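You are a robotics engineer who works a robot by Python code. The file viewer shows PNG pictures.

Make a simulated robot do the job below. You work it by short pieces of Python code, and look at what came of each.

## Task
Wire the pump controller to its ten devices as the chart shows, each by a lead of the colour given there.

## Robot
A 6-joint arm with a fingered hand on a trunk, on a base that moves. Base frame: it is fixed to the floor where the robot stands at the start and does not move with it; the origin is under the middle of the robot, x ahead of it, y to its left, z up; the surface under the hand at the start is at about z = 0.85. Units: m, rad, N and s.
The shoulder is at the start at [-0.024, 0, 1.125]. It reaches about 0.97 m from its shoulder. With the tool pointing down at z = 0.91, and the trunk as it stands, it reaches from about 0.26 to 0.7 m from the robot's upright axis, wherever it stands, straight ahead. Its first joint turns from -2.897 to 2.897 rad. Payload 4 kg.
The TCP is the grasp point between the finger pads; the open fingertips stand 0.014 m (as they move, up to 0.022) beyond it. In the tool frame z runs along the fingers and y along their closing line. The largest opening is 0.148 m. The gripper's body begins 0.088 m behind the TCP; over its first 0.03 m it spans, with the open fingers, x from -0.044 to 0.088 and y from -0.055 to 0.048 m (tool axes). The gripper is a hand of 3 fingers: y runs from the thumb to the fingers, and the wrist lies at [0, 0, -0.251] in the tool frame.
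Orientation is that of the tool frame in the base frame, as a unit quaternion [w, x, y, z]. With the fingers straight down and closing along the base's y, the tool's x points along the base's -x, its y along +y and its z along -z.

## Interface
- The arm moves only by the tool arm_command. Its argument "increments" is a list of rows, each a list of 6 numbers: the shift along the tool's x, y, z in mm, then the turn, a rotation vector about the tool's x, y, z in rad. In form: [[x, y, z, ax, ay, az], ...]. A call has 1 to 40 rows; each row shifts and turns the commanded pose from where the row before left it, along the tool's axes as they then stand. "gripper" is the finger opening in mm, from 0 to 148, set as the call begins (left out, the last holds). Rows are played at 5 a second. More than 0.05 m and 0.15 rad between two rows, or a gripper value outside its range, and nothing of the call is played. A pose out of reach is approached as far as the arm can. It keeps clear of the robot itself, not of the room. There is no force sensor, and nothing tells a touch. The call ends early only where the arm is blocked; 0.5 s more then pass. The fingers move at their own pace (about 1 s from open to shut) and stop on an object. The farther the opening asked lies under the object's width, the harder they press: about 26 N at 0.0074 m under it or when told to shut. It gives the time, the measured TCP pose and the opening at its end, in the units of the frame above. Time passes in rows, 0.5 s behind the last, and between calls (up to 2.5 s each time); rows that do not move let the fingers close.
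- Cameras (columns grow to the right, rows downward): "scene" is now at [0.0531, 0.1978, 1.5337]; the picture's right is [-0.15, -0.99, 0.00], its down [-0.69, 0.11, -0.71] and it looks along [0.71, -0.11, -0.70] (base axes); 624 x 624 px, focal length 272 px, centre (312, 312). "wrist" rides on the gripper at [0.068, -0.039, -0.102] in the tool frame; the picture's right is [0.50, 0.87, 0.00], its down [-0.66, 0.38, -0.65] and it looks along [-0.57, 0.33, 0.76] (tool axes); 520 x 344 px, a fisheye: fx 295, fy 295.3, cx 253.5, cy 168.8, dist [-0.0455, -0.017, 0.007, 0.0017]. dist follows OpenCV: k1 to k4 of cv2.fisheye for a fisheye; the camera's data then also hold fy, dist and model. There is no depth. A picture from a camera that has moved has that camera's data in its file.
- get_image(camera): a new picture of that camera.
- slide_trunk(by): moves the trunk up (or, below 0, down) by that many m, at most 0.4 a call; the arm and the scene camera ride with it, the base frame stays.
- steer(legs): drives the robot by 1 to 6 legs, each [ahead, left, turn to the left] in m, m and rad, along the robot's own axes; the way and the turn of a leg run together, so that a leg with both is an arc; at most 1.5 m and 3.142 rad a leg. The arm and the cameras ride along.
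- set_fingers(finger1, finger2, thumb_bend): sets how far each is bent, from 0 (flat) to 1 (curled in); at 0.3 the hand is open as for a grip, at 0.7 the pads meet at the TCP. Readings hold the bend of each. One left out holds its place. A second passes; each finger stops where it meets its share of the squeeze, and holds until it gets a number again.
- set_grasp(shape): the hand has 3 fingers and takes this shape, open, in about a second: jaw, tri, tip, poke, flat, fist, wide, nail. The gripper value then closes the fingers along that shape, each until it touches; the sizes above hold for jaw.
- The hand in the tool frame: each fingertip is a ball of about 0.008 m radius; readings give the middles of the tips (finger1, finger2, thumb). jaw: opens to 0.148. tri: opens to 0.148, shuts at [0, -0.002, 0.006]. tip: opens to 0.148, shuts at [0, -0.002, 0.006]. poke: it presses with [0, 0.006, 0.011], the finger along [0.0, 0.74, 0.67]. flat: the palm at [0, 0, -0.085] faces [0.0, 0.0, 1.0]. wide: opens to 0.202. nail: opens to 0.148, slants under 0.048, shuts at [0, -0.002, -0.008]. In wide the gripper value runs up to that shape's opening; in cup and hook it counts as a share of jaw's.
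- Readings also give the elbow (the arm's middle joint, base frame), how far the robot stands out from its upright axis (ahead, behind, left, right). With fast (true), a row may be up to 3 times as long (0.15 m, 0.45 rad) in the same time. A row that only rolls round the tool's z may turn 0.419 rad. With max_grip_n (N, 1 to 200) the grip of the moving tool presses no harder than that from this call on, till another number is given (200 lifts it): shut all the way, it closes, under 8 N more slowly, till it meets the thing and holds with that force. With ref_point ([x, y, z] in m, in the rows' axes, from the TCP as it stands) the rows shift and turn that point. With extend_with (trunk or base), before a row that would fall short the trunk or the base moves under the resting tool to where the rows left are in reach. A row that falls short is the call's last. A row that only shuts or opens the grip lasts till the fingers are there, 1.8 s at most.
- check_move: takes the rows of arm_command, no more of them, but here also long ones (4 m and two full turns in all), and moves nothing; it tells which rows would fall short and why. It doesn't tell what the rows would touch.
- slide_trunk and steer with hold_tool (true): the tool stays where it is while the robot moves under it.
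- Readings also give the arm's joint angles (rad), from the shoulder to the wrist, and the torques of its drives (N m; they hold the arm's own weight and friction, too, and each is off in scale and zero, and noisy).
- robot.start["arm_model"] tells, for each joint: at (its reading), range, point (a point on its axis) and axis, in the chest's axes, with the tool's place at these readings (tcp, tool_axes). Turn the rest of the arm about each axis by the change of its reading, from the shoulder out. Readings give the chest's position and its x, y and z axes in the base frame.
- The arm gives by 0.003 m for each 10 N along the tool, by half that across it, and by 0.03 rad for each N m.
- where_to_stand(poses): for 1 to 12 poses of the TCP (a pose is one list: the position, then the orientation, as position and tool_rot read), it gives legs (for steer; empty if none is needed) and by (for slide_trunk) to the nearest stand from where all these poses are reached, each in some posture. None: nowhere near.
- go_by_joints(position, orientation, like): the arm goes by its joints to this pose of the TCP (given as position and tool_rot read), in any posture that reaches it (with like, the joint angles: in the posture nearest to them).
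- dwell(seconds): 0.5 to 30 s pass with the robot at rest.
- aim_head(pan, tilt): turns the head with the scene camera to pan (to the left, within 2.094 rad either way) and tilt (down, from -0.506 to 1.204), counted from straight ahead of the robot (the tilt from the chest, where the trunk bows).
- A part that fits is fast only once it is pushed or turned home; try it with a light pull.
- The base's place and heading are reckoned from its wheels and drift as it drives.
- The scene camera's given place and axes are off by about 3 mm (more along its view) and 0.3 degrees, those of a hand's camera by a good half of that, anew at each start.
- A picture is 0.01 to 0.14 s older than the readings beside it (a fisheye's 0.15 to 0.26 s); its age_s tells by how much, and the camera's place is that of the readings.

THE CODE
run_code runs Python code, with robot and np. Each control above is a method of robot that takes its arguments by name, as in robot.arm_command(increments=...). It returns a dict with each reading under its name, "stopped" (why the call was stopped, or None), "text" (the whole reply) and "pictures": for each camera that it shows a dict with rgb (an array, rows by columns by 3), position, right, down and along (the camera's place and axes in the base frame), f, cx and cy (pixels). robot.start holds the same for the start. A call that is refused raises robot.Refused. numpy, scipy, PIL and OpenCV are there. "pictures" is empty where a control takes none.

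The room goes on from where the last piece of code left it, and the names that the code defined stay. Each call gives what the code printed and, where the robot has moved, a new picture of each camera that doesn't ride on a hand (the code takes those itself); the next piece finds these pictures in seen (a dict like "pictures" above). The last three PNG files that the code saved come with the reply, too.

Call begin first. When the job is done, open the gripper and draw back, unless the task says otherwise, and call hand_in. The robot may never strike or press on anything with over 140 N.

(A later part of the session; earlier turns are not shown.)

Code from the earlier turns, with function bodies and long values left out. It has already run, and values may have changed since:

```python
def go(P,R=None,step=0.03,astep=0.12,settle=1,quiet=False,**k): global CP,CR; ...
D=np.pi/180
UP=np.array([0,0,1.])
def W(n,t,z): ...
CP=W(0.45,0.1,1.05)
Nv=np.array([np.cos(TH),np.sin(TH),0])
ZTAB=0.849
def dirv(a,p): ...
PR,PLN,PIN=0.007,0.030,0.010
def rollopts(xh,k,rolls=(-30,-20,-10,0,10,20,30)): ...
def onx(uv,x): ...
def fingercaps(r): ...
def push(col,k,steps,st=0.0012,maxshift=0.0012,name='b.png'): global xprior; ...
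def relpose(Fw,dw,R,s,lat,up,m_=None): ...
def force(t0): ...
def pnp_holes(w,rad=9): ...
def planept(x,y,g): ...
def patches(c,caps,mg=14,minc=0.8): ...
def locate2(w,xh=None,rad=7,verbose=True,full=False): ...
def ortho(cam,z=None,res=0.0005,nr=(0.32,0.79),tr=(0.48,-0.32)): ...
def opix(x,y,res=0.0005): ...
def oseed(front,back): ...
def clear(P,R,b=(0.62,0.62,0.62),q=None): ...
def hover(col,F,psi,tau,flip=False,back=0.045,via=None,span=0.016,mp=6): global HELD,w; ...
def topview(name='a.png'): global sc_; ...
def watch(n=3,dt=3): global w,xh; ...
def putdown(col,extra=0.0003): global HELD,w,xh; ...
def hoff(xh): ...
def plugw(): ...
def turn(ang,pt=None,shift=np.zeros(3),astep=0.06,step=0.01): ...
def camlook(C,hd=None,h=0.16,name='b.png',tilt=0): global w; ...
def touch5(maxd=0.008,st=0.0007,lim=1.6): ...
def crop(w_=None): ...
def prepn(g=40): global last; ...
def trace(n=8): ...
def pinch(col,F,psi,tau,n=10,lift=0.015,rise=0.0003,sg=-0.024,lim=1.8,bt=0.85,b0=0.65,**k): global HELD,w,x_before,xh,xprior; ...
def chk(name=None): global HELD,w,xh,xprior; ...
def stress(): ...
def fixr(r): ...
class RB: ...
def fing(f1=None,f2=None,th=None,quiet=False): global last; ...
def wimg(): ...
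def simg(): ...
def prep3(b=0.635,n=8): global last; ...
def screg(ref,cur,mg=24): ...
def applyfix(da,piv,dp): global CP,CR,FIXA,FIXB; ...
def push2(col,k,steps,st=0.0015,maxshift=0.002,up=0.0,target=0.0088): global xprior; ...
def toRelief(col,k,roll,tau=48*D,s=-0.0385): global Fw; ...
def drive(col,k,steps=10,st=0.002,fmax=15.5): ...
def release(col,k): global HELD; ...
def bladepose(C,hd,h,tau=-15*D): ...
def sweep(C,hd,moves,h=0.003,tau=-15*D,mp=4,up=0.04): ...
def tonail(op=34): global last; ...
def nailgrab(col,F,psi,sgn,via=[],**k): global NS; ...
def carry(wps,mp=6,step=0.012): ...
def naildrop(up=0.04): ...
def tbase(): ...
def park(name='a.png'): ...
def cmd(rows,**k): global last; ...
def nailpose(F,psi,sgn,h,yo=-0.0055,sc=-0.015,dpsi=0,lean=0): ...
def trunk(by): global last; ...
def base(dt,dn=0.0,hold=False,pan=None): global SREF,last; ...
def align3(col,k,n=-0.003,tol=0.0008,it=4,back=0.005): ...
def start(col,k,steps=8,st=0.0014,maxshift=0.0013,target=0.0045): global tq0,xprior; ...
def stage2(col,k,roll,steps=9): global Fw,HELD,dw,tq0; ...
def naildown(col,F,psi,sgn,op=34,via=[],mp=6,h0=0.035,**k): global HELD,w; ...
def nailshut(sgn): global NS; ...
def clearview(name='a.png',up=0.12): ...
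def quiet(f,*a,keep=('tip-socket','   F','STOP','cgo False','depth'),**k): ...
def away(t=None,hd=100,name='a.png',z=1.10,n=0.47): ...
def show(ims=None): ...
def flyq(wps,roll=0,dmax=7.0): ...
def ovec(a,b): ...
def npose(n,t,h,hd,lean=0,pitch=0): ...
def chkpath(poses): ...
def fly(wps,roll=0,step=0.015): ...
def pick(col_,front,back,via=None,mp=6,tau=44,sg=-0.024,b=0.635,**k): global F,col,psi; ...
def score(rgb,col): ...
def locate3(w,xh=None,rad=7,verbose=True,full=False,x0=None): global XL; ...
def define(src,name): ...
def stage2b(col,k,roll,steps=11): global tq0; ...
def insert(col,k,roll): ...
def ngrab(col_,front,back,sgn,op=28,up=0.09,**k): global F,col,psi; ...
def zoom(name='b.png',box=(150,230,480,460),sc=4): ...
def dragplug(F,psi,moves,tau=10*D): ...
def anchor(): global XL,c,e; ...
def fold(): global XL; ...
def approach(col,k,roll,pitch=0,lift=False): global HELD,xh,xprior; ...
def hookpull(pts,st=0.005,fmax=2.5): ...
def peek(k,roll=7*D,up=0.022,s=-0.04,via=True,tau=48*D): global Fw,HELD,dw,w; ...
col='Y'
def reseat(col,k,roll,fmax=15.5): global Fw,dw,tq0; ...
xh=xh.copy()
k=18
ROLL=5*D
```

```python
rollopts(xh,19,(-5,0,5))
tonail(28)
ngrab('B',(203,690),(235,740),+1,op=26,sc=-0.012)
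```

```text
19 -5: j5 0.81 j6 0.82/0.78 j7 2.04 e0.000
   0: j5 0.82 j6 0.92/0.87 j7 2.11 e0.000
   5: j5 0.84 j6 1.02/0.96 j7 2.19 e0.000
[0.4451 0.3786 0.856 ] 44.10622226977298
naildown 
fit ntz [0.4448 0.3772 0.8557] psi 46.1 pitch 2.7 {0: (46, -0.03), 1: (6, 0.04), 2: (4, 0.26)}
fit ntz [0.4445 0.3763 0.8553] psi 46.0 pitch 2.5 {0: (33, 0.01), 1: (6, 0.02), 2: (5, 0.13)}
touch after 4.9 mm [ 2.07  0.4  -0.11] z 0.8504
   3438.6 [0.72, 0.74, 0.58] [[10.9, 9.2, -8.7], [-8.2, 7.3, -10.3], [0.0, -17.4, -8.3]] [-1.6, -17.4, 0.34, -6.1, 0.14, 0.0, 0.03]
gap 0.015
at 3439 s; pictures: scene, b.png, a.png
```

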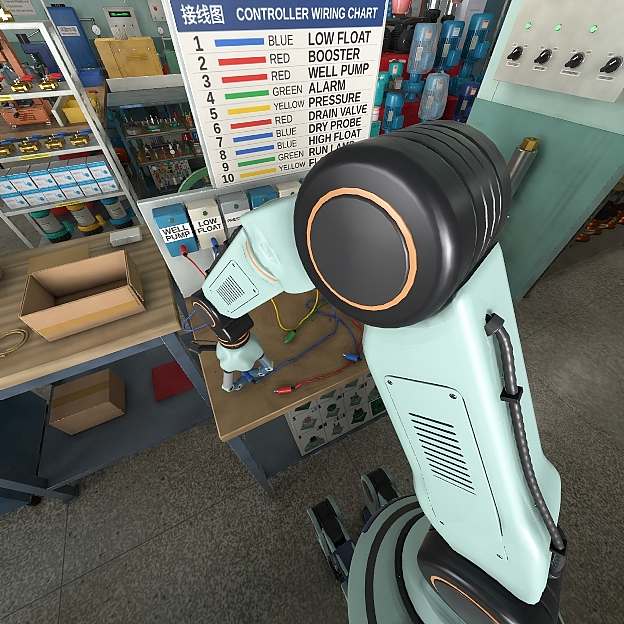

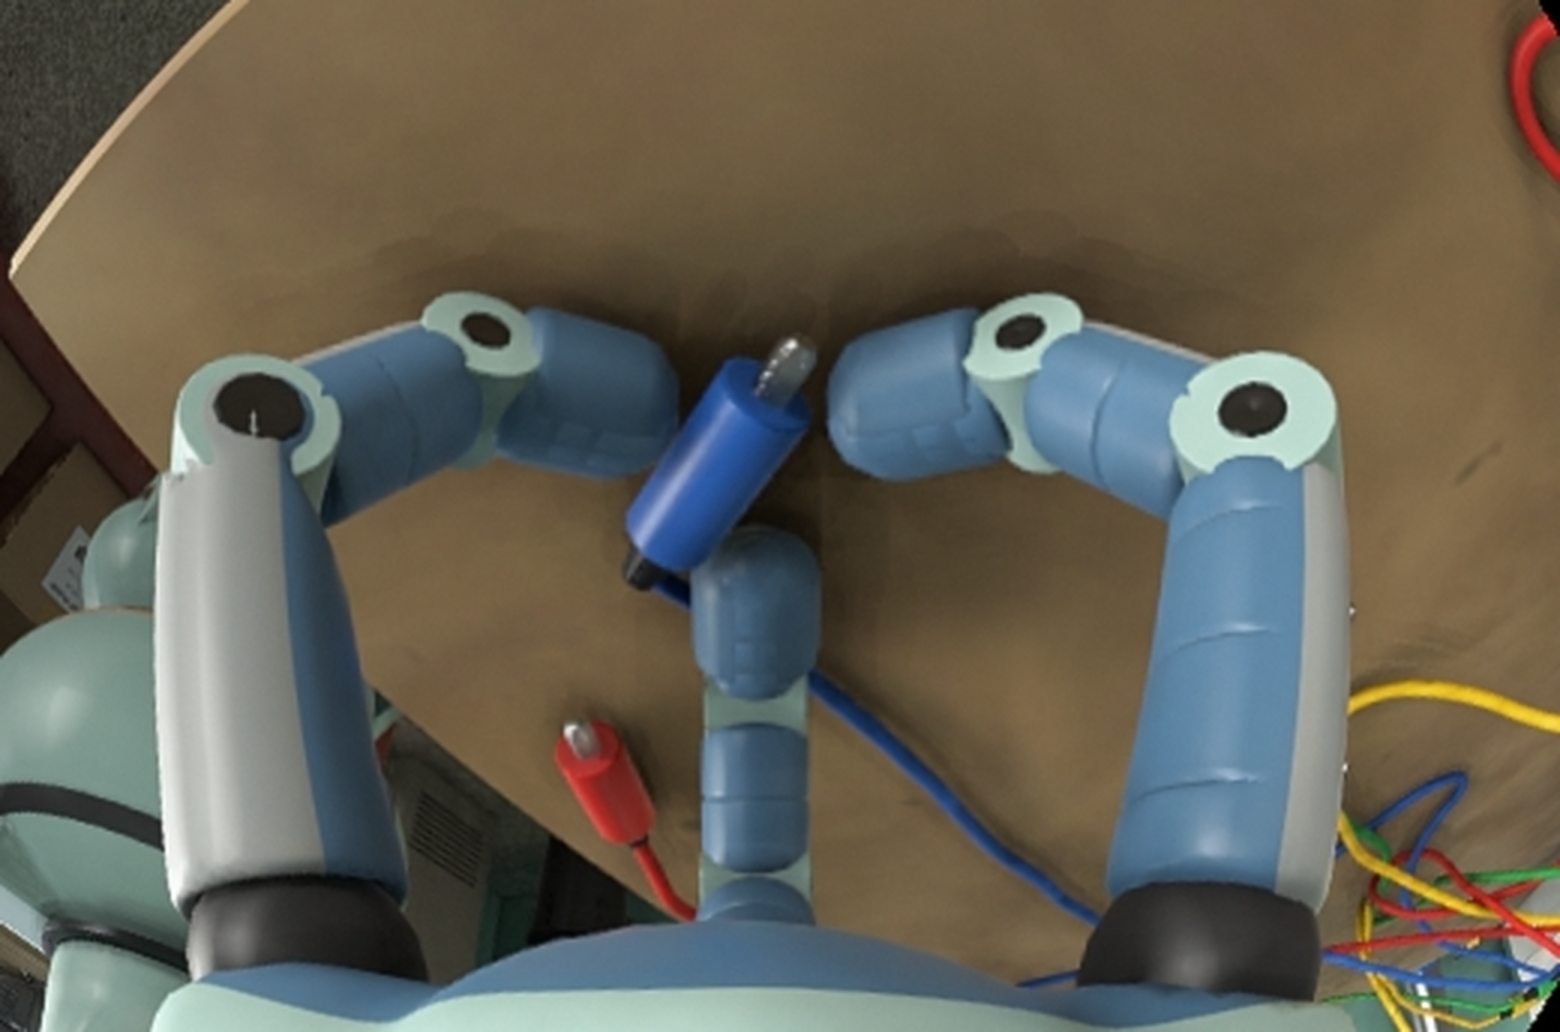

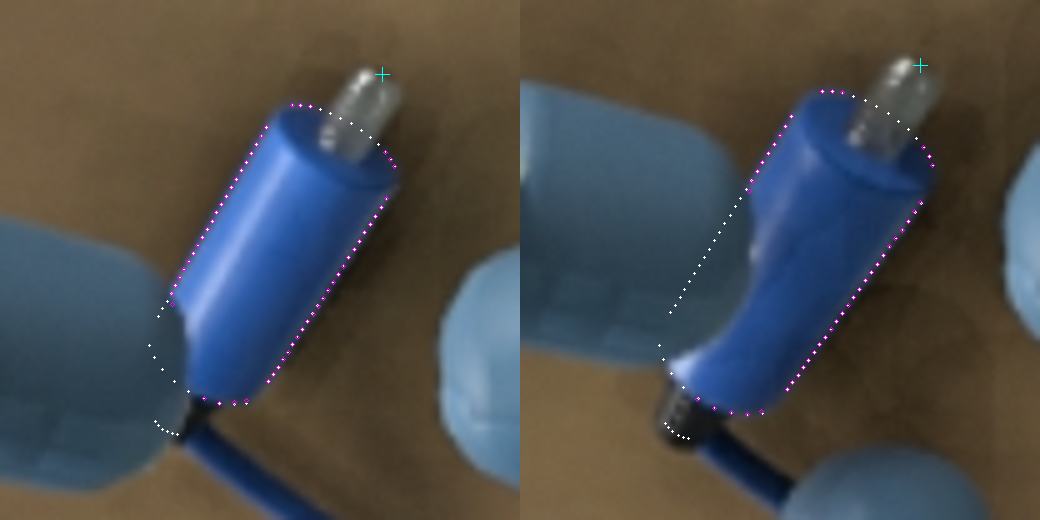

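```python
carry([(.44,.365,.07,45),(.43,.29,.22,40),(.42,.14,.34,25),(.41,-.03,.34,10)]);topview('b.png')
carry([(.42,-.15,.22,0),(.44,-.20,.08,0)]);topview('a.png')
```

```text
cgo True 52 rows dip 0 err 0.0000 jump 0.03 table 24.6 dip panel 186.7 cam-plug10 j6 0.75..1.59 qend [0.6  0.06 0.   1.34 0.1  1.59 1.  ]
at ntz [ 0.4123 -0.0344  1.1912] err [2.4 0.1 0.2] [-1.6 -4.2  4.2] j [0.607, 0.065, 0.0, 1.33, 0.105, 1.593, 0.995]
cgo True 28 rows dip 0 err 0.0000 jump 0.02 table 78.5 dip panel 145.0 cam-plug18 j6 1.09..1.57 qend [0.78 0.54 0.   1.38 0.14 1.09 0.94]
at ntz [ 0.4415 -0.2056  0.9325] err [ 2.6 -1.2  1.5] [ 2.1 -4.   4.6] j [0.777, 0.545, 0.0, 1.372, 0.148, 1.094, 0.927]
at 3457 s; pictures: scene, b.png, a.png
```

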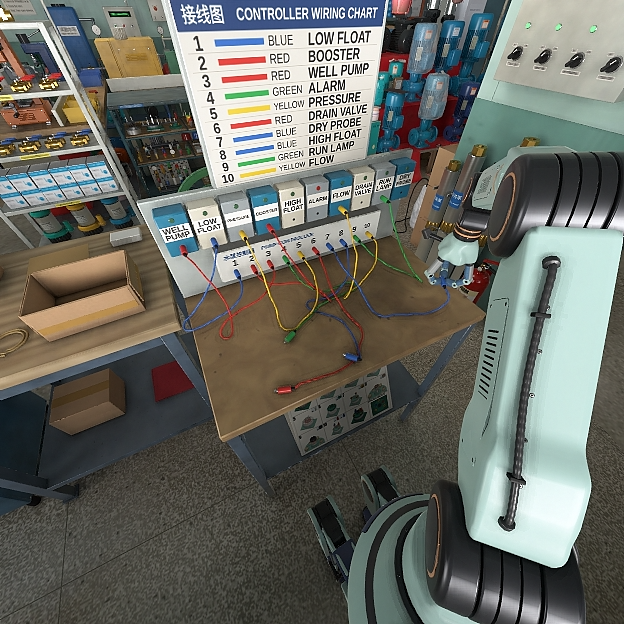

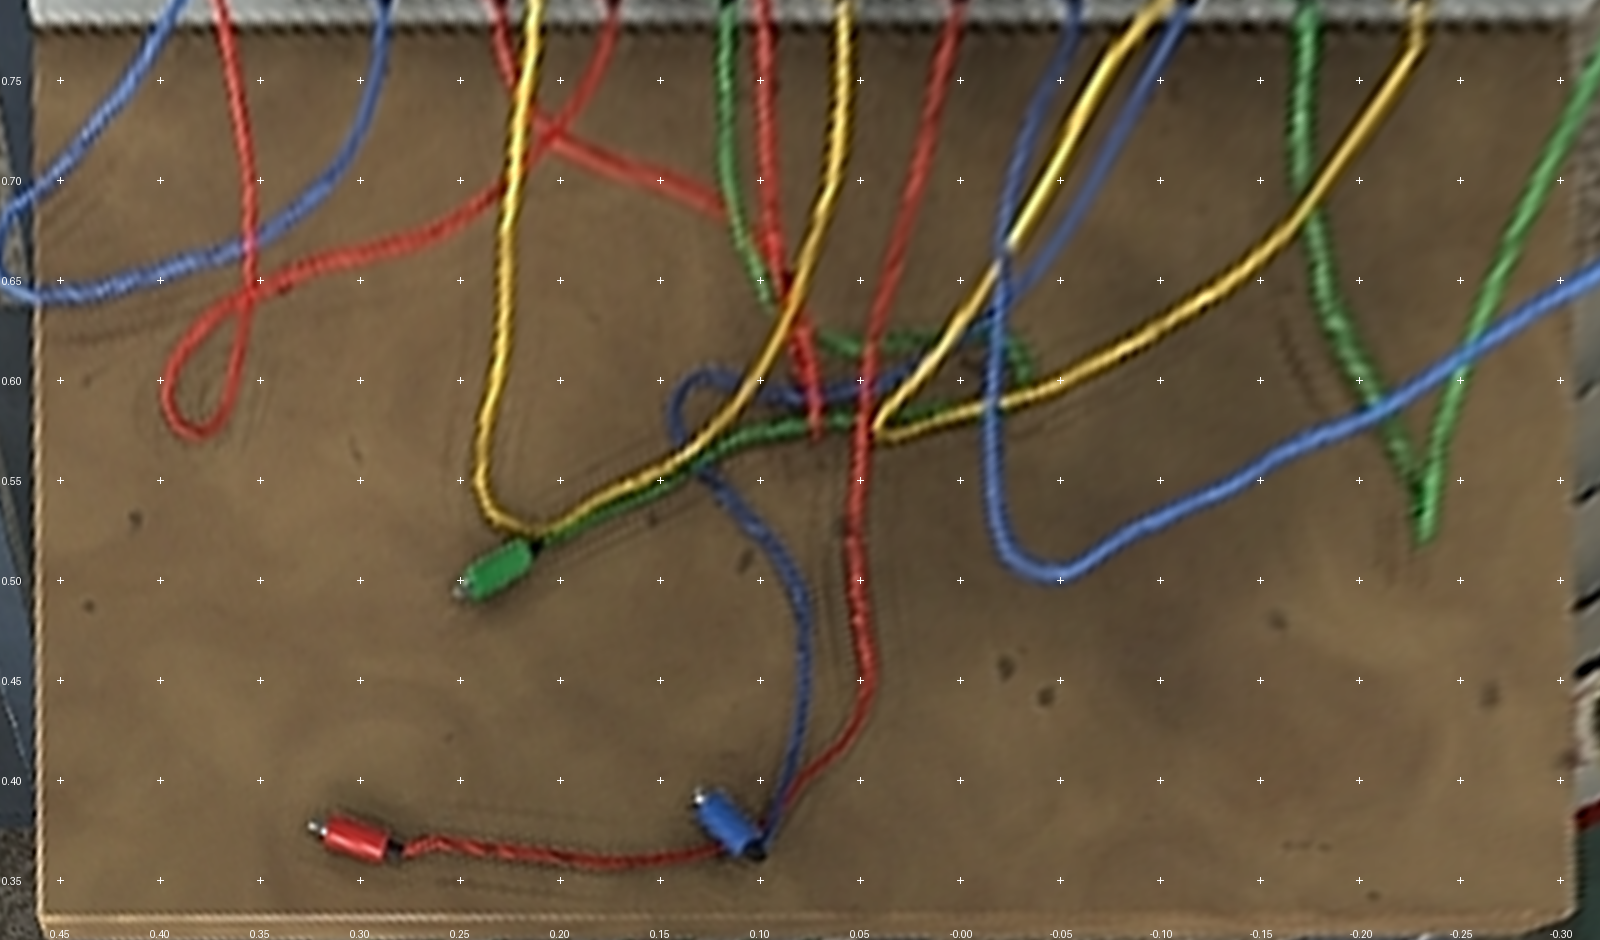

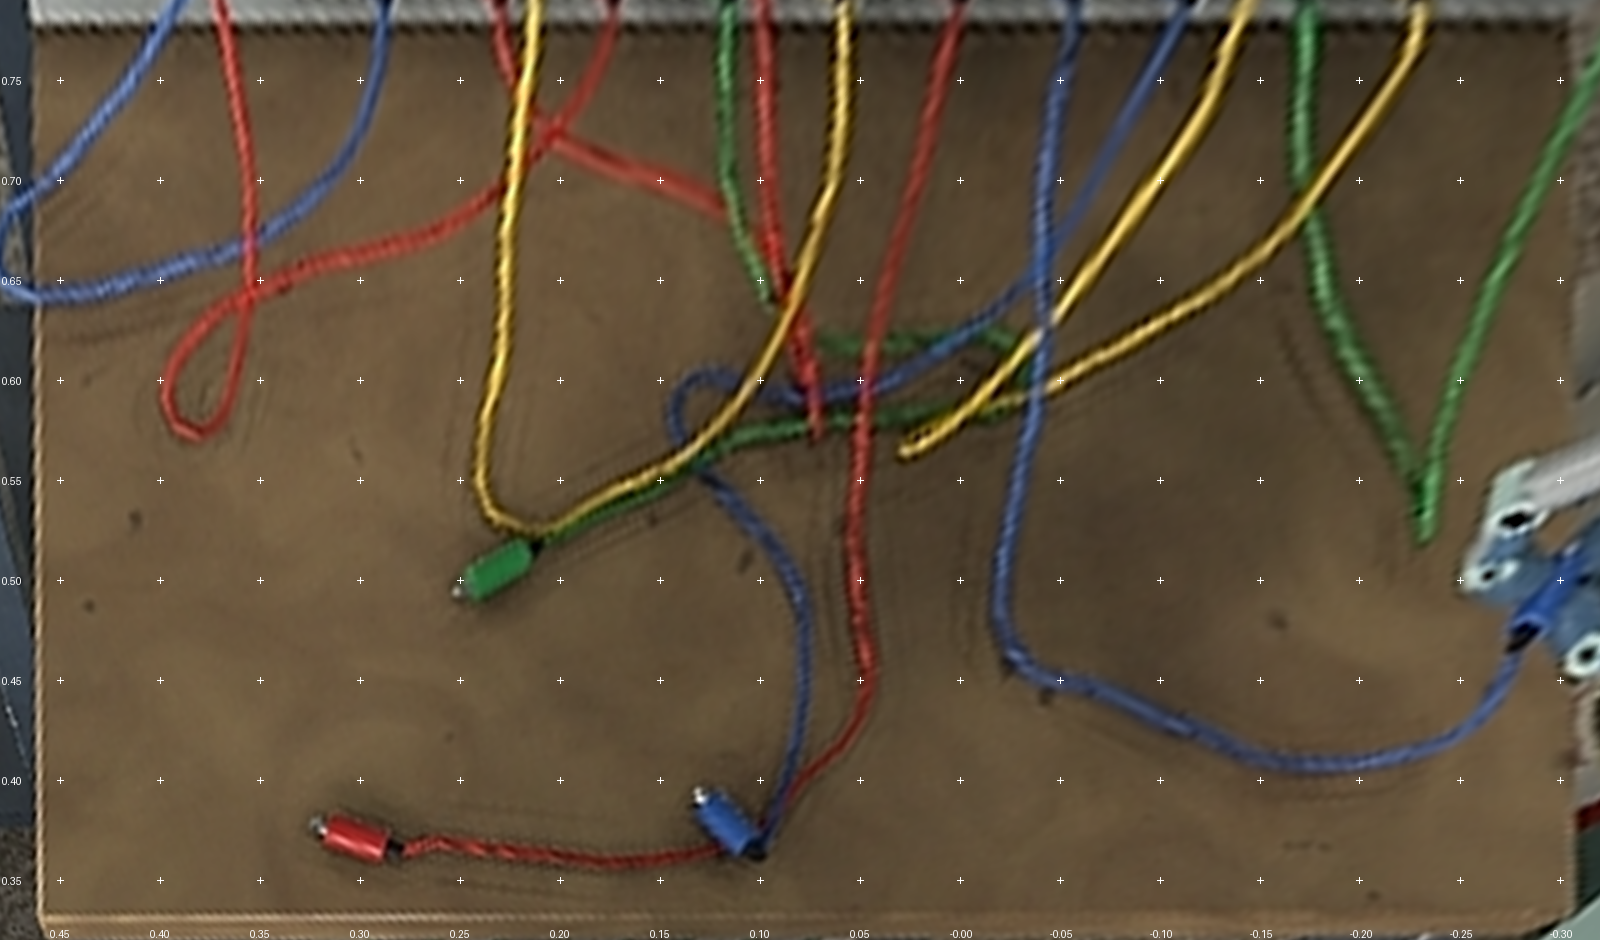

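```python
carry([(.455,-.20,.04,8),(.455,-.20,.012,10)],step=0.008)
naildrop(0.05)
F0=(W(.455,-0.202,ZTAB+PR)+0.012*dirv(8*D,0),5*D)
go(CP+0.05*UP-0.02*Nv,step=0.02,settle=0,quiet=True)
prep3()
pick('B',F0,None,tau=46,sg=-0.025)
```

```text
cgo True 10 rows dip 0 err 0.0000 jump 0.02 table 10.5 dip panel 140.6 cam-plug18 j6 0.98..1.08 qend [0.74 0.65 0.   1.38 0.15 0.98 0.78]
at ntz [ 0.4561 -0.2054  0.8625] err [ 1.4 -1.2 -0.5] [ 3.8  2.4 -1.7] j [0.744, 0.658, 0.0, 1.368, 0.15, 0.99, 0.778]
   3473.7 [0.63, 0.63, 1.0] [[19.1, 9.8, 5.6], [-17.5, 9.8, 5.6], [0.5, 27.7, -38.1]] [1.61, -20.57, 0.24, -7.13, 0.14, -0.02, 0.0]
[ 0.467  -0.2027  0.856 ] 5.0
hover 
cgo True 19 rows dip 0 err 0.0000 jump 0.11 table 32.2 tip panel 158.4 cam-plug18 j6 0.64..1.08 qend [1.04 0.47 0.   1.98 1.6  0.74 0.91]
coarse 0.89 moved 2.0 mm
fit ntz [ 0.4684 -0.2031  0.8553] psi -11.9 pitch 1.7 {0: (42, 0.17), 1: (13, -0.07), 3: (3, -0.53)}
pinch 
tips rel plug (along,left,up) f1,f2,th [[-22.0, -16.7, 16.6], [-21.6, 19.9, 16.6], [-67.4, 3.2, 33.5]]
tips rel plug (along,left,up) f1,f2,th [[-25.3, -18.9, 8.3], [-25.1, 17.7, 8.3], [-70.8, 0.7, 25.2]]
tips rel plug (along,left,up) f1,f2,th [[-25.2, -17.8, 5.5], [-25.0, 18.8, 5.5], [-70.7, 1.9, 22.4]]
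touch after 5.0 mm [ 1.42  1.77 -0.55] z 0.8693
tips rel plug (along,left,up) f1,f2,th [[-24.1, -15.6, 3.3], [-27.1, 13.4, 2.7], [-73.0, -3.7, 18.7]]
depth 5.8 h0 2.1
[[12.4, 4.3, 5.1], [-11.3, 3.2, 2.7], [-0.2, 27.9, -40.5]] [[-24.9, -13.8, 4.6], [-27.0, 9.8, 7.1], [-72.2, -4.2, 26.0]] tau 37.9 yaw 3.7
at 3496 s; pictures: scene, b.png, a.png
```

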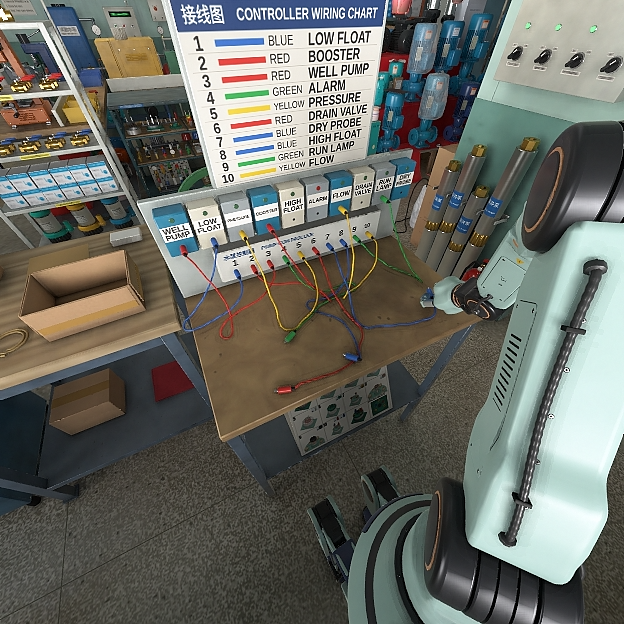

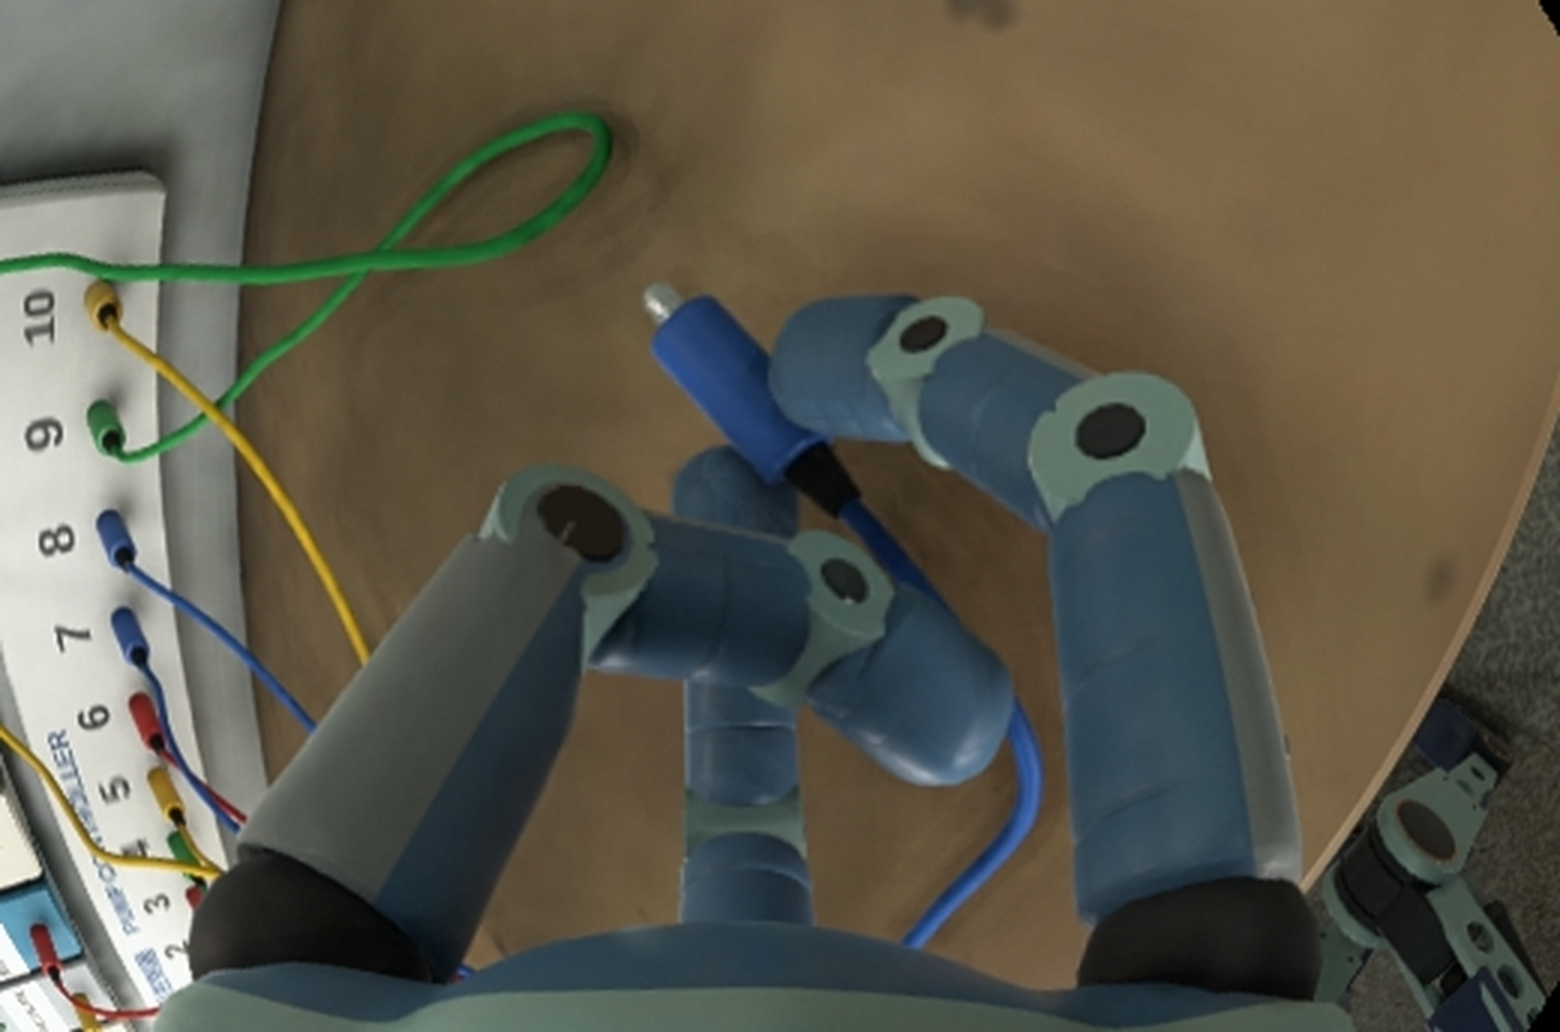

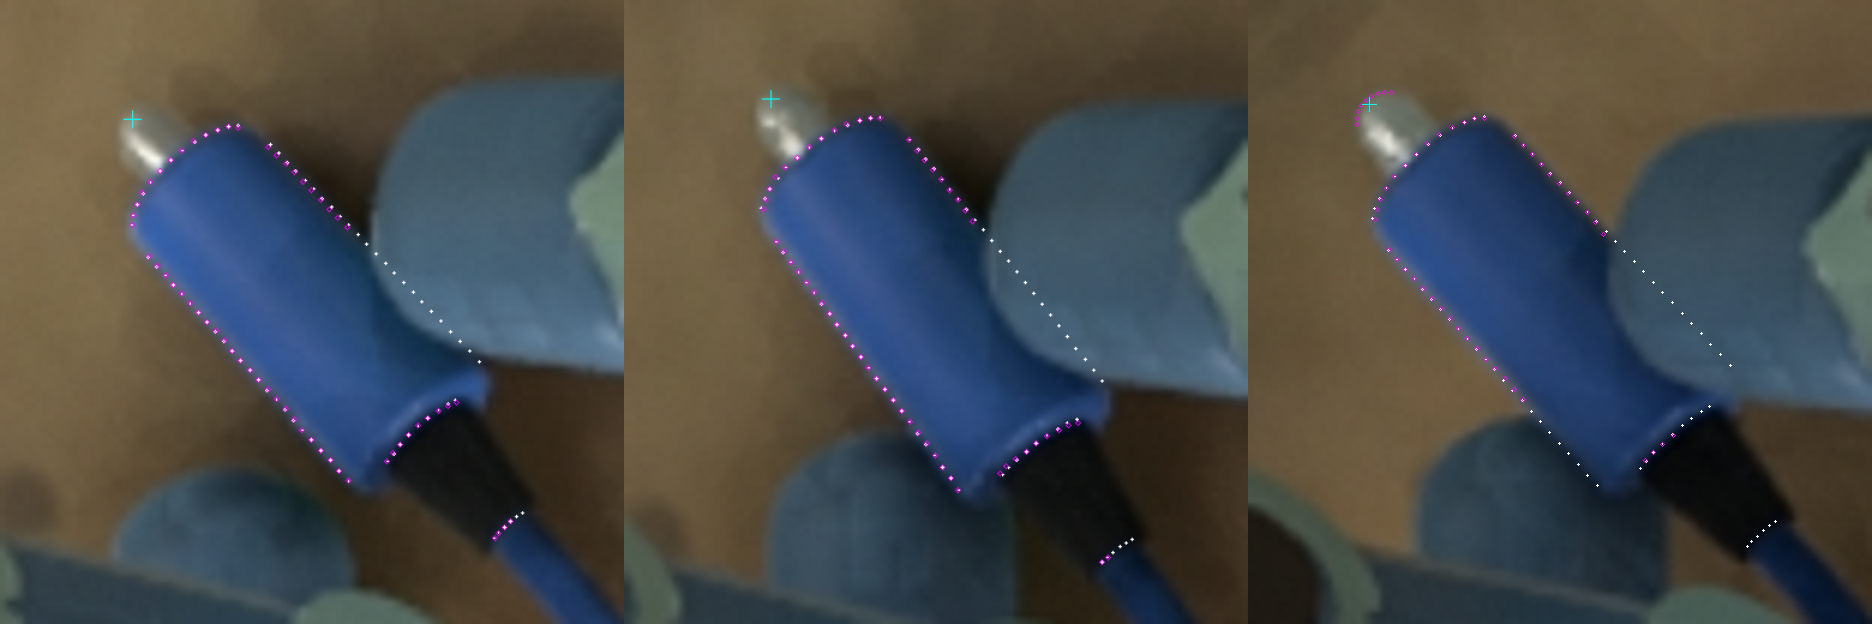

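```python
k=19;ROLL=2*D
rollopts(xh,k,(-5,0,5))
flyq([(0.485,-0.215,0.92,-10,6),(0.51,-0.24,1.0,-8,14)],roll=ROLL)
flyq([(0.57,-0.26,1.05,-5,16),(0.63,-0.26,1.055,0,12)],roll=ROLL);show()
```

```text
19 -5: j5 0.52 j6 1.17/1.09 j7 2.30 e0.019
   0: j5 0.58 j6 1.22/1.24 j7 2.32 e0.030
   5: j5 0.64 j6 1.26/1.30 j7 2.34 e0.040
fly 
   px [[227.1, 108.1], [259.3, 143.1]] tau 36.8 yaw 4.2 s -26.0 depth 6.6 corr 3.9 [[11.7, 4.0, 4.9], [-11.3, 3.2, 2.7]]
fly 
   px [[227.5, 108.5], [259.5, 143.7]] tau 38.5 yaw 3.4 s -25.6 depth 5.2 corr 3.5 [[11.7, 4.0, 4.9], [-11.3, 3.2, 2.7]]
at 3502 s; pictures: scene, b.png
```

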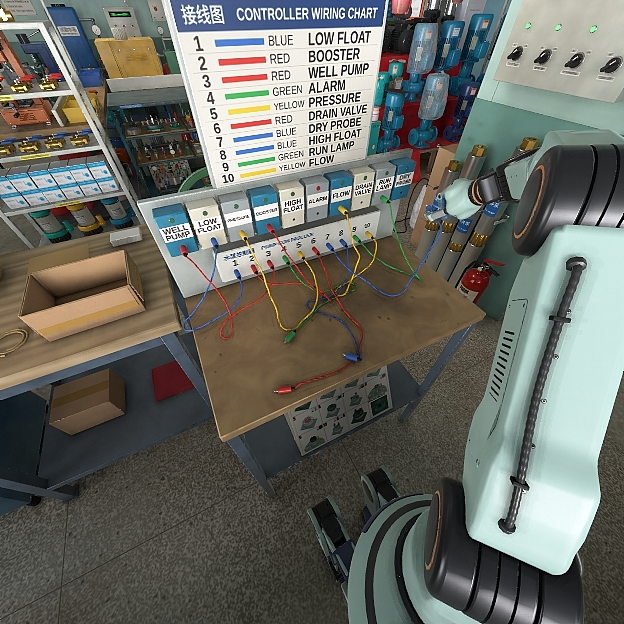

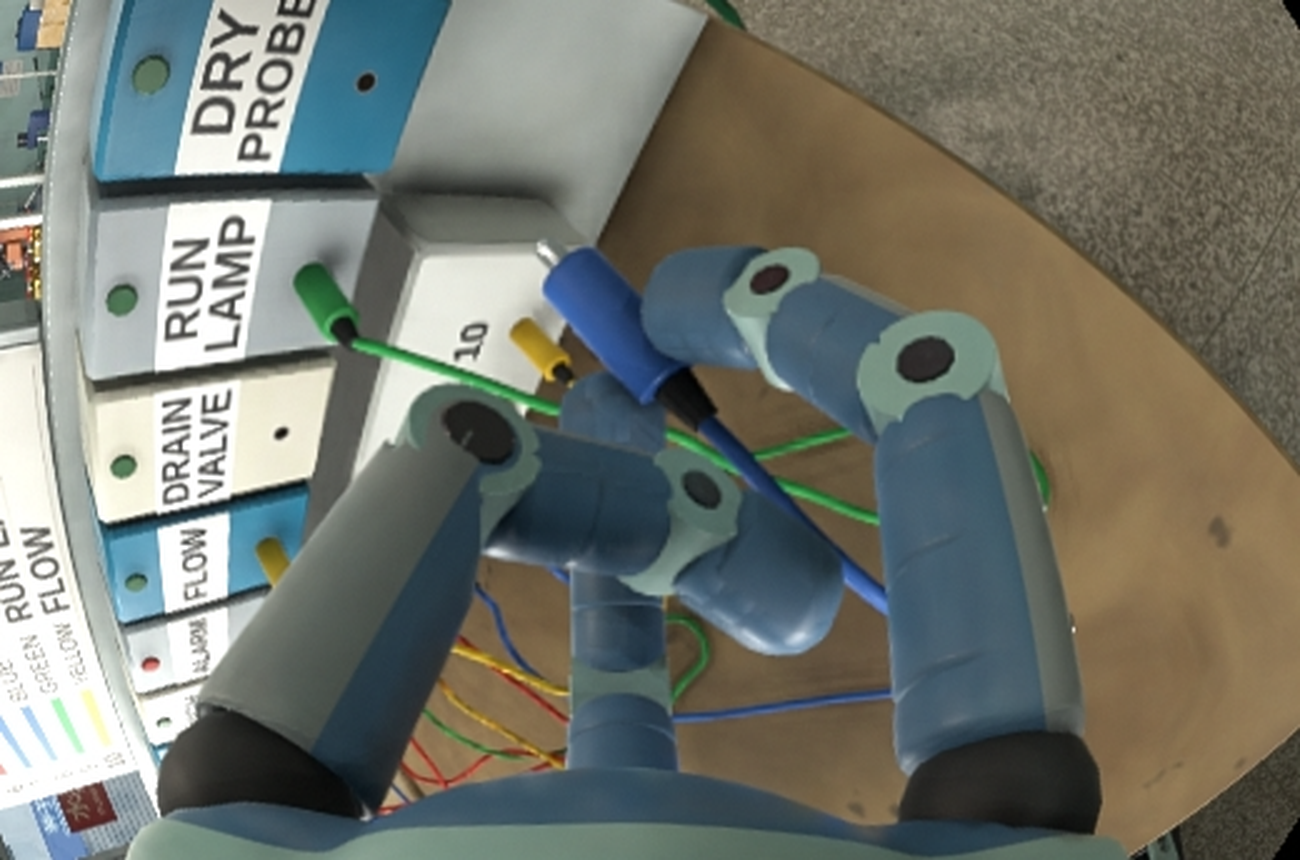

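```python
base(-0.12,hold=True)
im=chk();rollopts(xh,k,(-5,0,5,10));show([im])
```

```text
[0.0237, 0.0833, 0.167] [] None
resync [ 0.634  -0.1344  1.0592] [-1.   0.5 -0.4]
screg 130 panel 88 x [-0.3 -0.7  2.3 -0.1  0.1  0.4] res med 0.18
tbase 0.070 nbase -0.025
   px [[227.5, 108.6], [259.7, 143.5]] tau 39.1 yaw 2.6 s -26.0 depth 4.2 corr 3.2 [[11.6, 5.4, 5.0], [-11.3, 3.2, 2.7]]
19 -5: j5 0.54 j6 0.81/0.75 j7 2.28 e0.000
   0: j5 0.60 j6 0.90/0.84 j7 2.29 e0.000
   5: j5 0.67 j6 0.98/0.92 j7 2.30 e0.000
   10: j5 0.72 j6 1.07/1.01 j7 2.33 e0.000
at 3506 s; pictures: scene, a.png, b.png
```

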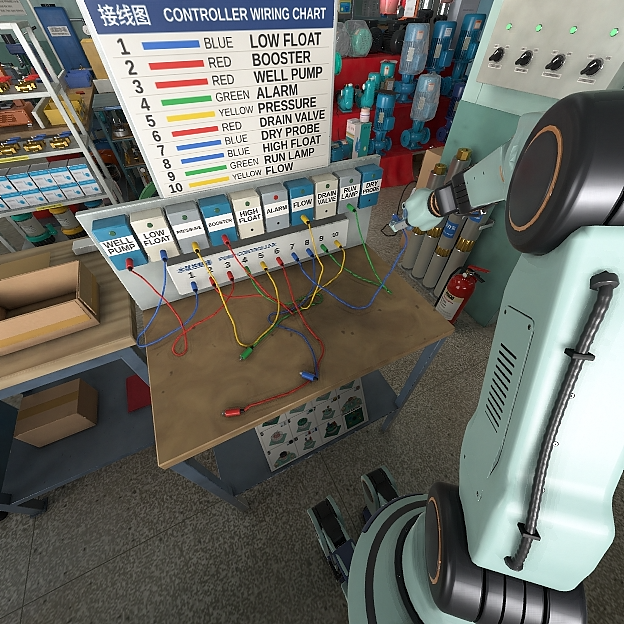

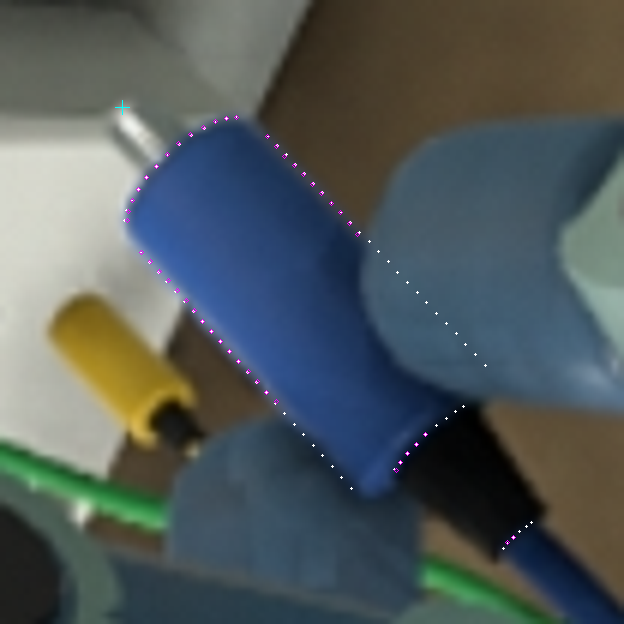

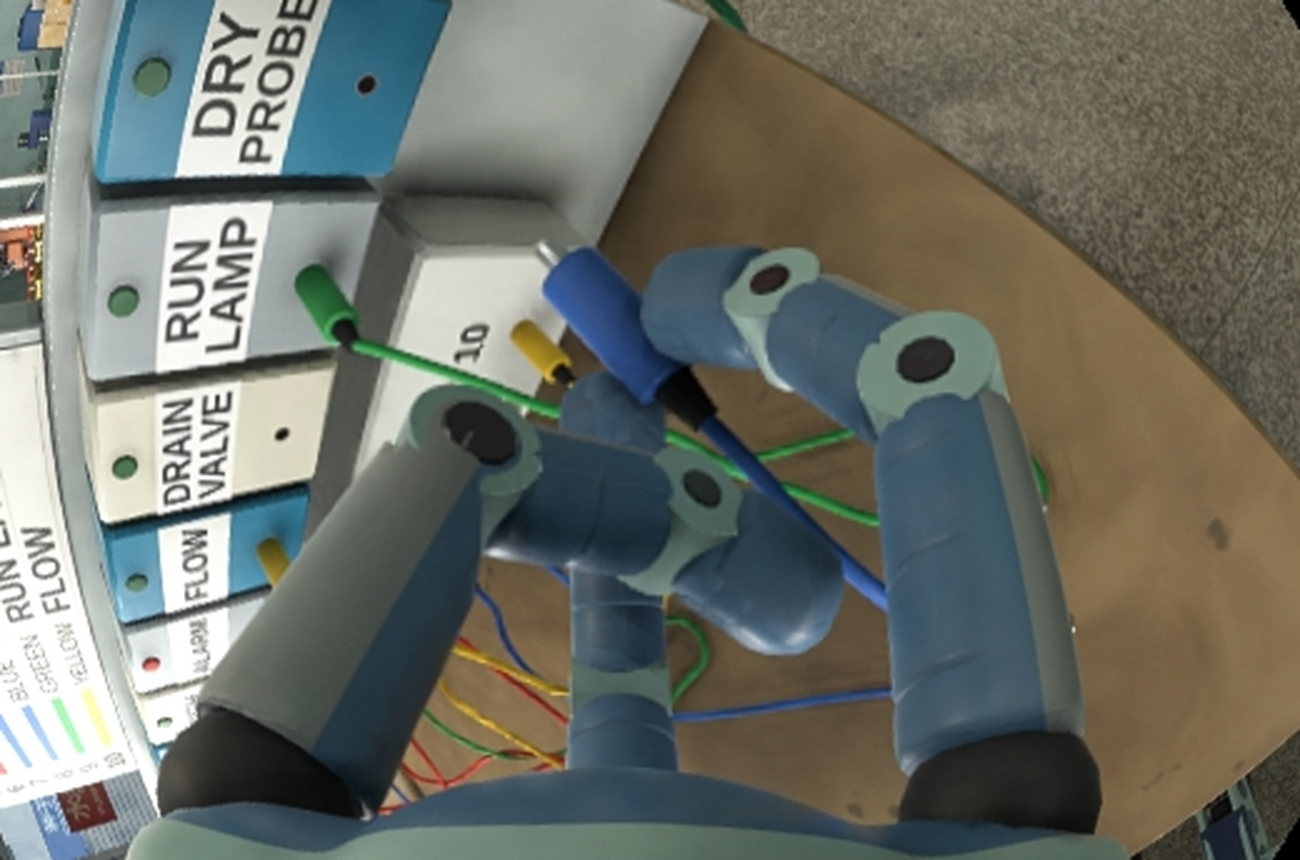

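```python
ROLL=4*D
flyq([(0.685,-0.2564,1.05,10,3)],roll=ROLL)
show(quiet(approach,col,k,ROLL))
```

```text
fly 
   px [[226.7, 108.6], [259.5, 143.5]] tau 36.9 yaw 3.4 s -26.1 depth 5.1 corr 3.2 [[11.6, 5.4, 5.0], [-11.3, 3.2, 2.7]]
approach 
[-28.9   0.4   1.3] axis yaw -1.1 pitch -0.1 | [-25.4, -12.7, 3.2 tau 36.9 yaw 4.0
[-13.7  -0.9   0.5] axis yaw 0.0 pitch 0.8 | [-25.6, -12.6, 3.6 tau 36.1 yaw 3.3
at 3509 s; pictures: scene, a.png, b.png
```

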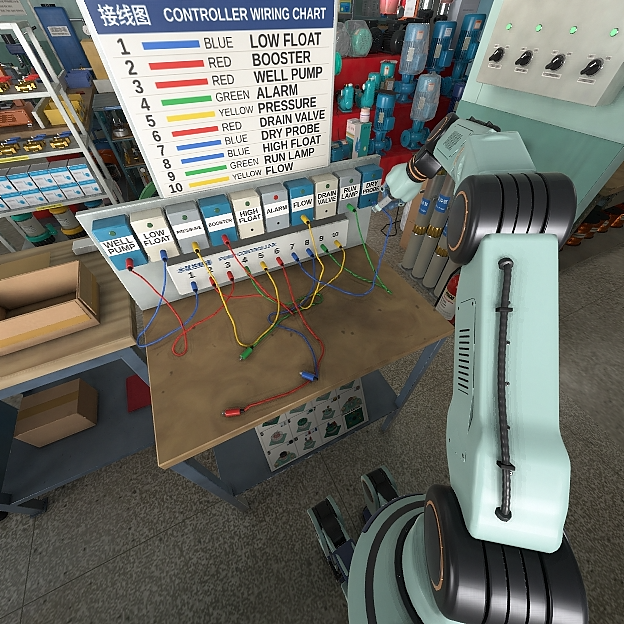

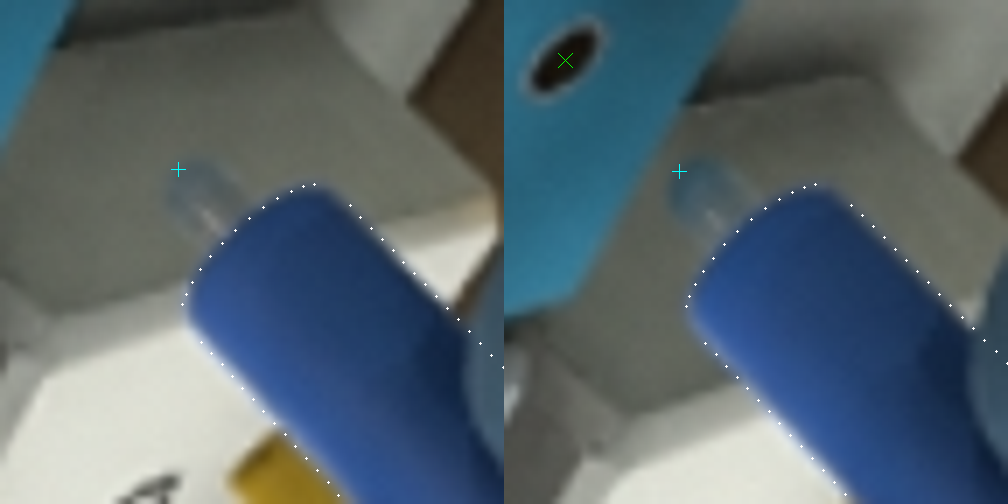

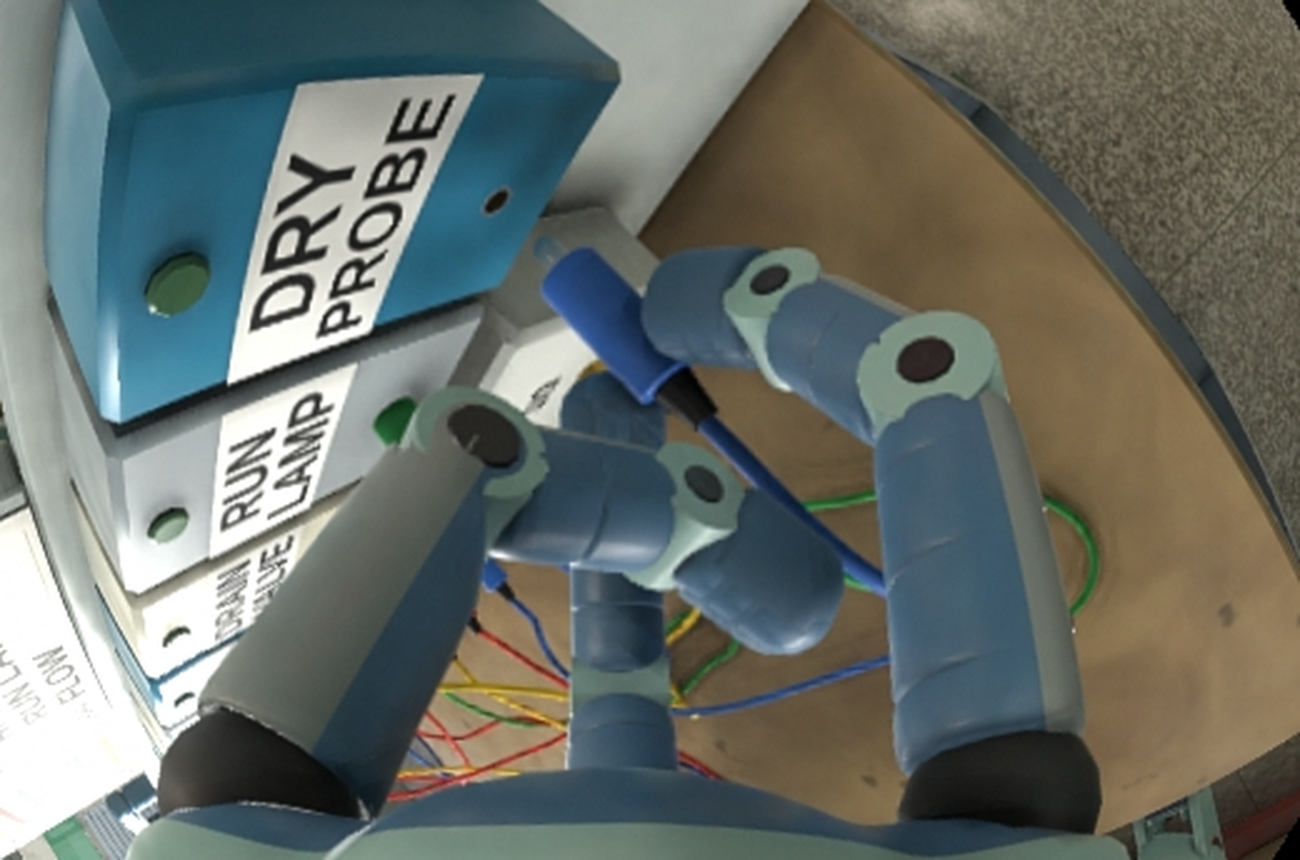

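```python
insert(col,k,ROLL)
away(0.12,hd=110,name='c.png',z=1.14)
```

```text
align3 
[-2.5  0.3  0.6] axis yaw -0.7 pitch 1.9 | [-25.5, -12.9, 4.2 tau 35.0 yaw 4.0
start 
[-2.1 -0.1  0.3] axis yaw 1.1 pitch 0.1 | [-25.6, -12.2, 3.1 tau 37.0 yaw 2.5   F [0.2 0.1 0.1] s -25.9
[-0.7  0.1  0.1] axis yaw 1.8 pitch -1.2 | [-25.6, -12.0, 2.6 tau 38.3 yaw 1.9   F [0.2 0.3 0.3] s -25.8
[ 0.6 -0.3  1.1] axis yaw 0.9 pitch -0.5 | [-25.0, -12.1, 3.2 tau 37.5 yaw 2.6   F [0.8 0.1 0.4] s -25.5
[ 1.  -0.6  1.3] axis yaw 0.2 pitch -0.2 | [-24.6, -12.0, 3.1 tau 37.1 yaw 3.4   F [ 3.1  0.5 -0.4] s -25.2
[ 1.6 -0.7  1.4] axis yaw -1.8 pitch 1.4 | [-24.5, -13.5, 4.2 tau 35.3 yaw 5.3   F [ 2.9  0.6 -0.3] s -25.3
[ 2.5 -0.6  1.2] axis yaw -1.8 pitch 1.2 | [-24.1, -13.8, 5.0 tau 35.6 yaw 5.3   F [ 3.4  0.6 -0.2] s -25.0
[ 2.6 -0.6  1.2] axis yaw -0.2 pitch 1.0 | [-23.9, -13.2, 4.3 tau 36.0 yaw 3.7   F [ 5.4  0.3 -0.4] s -25.1
[ 3.1 -0.7  1.4] axis yaw -0.6 pitch -0.7 | [-24.2, -12.3, 3.6 tau 37.6 yaw 4.3   F [5.4 0.5 0.1] s -25.2
[ 3.6 -0.6  1.3] axis yaw 0.2 pitch 0.7 | [-24.2, -12.7, 2.7 tau 36.2 yaw 3.4   F [ 7.   0.6 -0.4] s -24.4
stage2 
[ 3.9 -0.4  0.8] axis yaw -1.0 pitch 2.2 | [-31.9, -22.7, -0.4 tau 34.8 yaw 4.5
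[ 3.7 -0.2  0.6] axis yaw 0.1 pitch 0.7 | [-43.2, -20.0, -6.3 tau 47.3 yaw -0.2
[ 3.7 -0.1  0.5] axis yaw 0.1 pitch 0.6 | [-43.1, -21.5, -4.8 tau 47.3 yaw -0.1
[ 3.9 -0.1  0.5] axis yaw 0.1 pitch -3.0 | [-37.0, -9.7, -1.6 tau 50.9 yaw 0.1
[ 3.8 -0.2  0.8] axis yaw 0.5 pitch -3.2 | [-36.4, -9.1, -2.8 tau 51.0 yaw -0.2   F [4.  0.3 0.6]
[ 3.7 -0.4  0.7] axis yaw 1.0 pitch -3.0 | [-36.4, -8.6, -2.7 tau 50.8 yaw -0.7   F [6.8 0.5 0.7]
[ 3.6 -0.3  0.8] axis yaw 1.7 pitch -1.6 | [-35.8, -8.1, -2.6 tau 49.5 yaw -1.5   F [7.8 0.3 0.7]
[ 4.7 -0.2  0.6] axis yaw 1.4 pitch -0.2 | [-35.2, -8.4, -2.0 tau 48.3 yaw -1.3   F [11.   0.2  1.1]
[ 5.4 -0.1  0.6] axis yaw 0.4 pitch -1.1 | [-34.9, -7.7, -2.6 tau 49.0 yaw -0.2   F [9.8 0.2 0.5]
[ 7.8  1.  -0.8] axis yaw 1.2 pitch -1.4 | [-35.3, -7.9, -2.3 tau 49.4 yaw -1.1   F [8.9 0.4 1.4]
[ 8.5  0.8 -0.5] axis yaw 1.7 pitch -1.1 | [-34.6, -7.8, -2.2 tau 49.1 yaw -1.7   F [12.7  0.7  0.8]
[8.9 0.5 0. ] axis yaw 1.0 pitch 0.3 | [-34.8, -7.8, -1.8 tau 47.7 yaw -1.0   F [15.3 -0.3  0.3]
[9.1 0.3 0.2] axis yaw 0.9 pitch 0.8 | [-35.6, -7.6, -2.7 tau 47.2 yaw -0.9   F [17.   0.4 -1.4]
release 
[9.  0.3 0.3] axis yaw 0.8 pitch 0.6 | [-36.8, -20.8, -6.3 tau 47.7 yaw -0.8
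{0: 9.5, 1: 9.1, 11: 9.5, 3: 8.7, 2: 9.1, 10: 10.9, 4: 9.1, 13: 8.8, 12: 9.2, 7: 9.0, 5: 8.9, 6: 9.1, 8: 8.8, 9: 9.1, 16: 9.6, 18: 9.3, 19: 9.3}
cgo True 19 rows dip 0 err 0.0000 jump 0.07 table 233.7 tip panel 36.6 tip-plug19 j6 0.80..1.50 qend [0.08 0.07 0.   1.47 0.36 1.5  1.3 ]
at ntz [0.4703 0.1186 1.1412] err [ 0.6 -1.4  1.2] [-3.3  1.1 -3.9] j [0.086, 0.07, 0.0, 1.477, 0.354, 1.499, 1.3]
at 3543 s; pictures: scene, a.png, b.png, c.png
```

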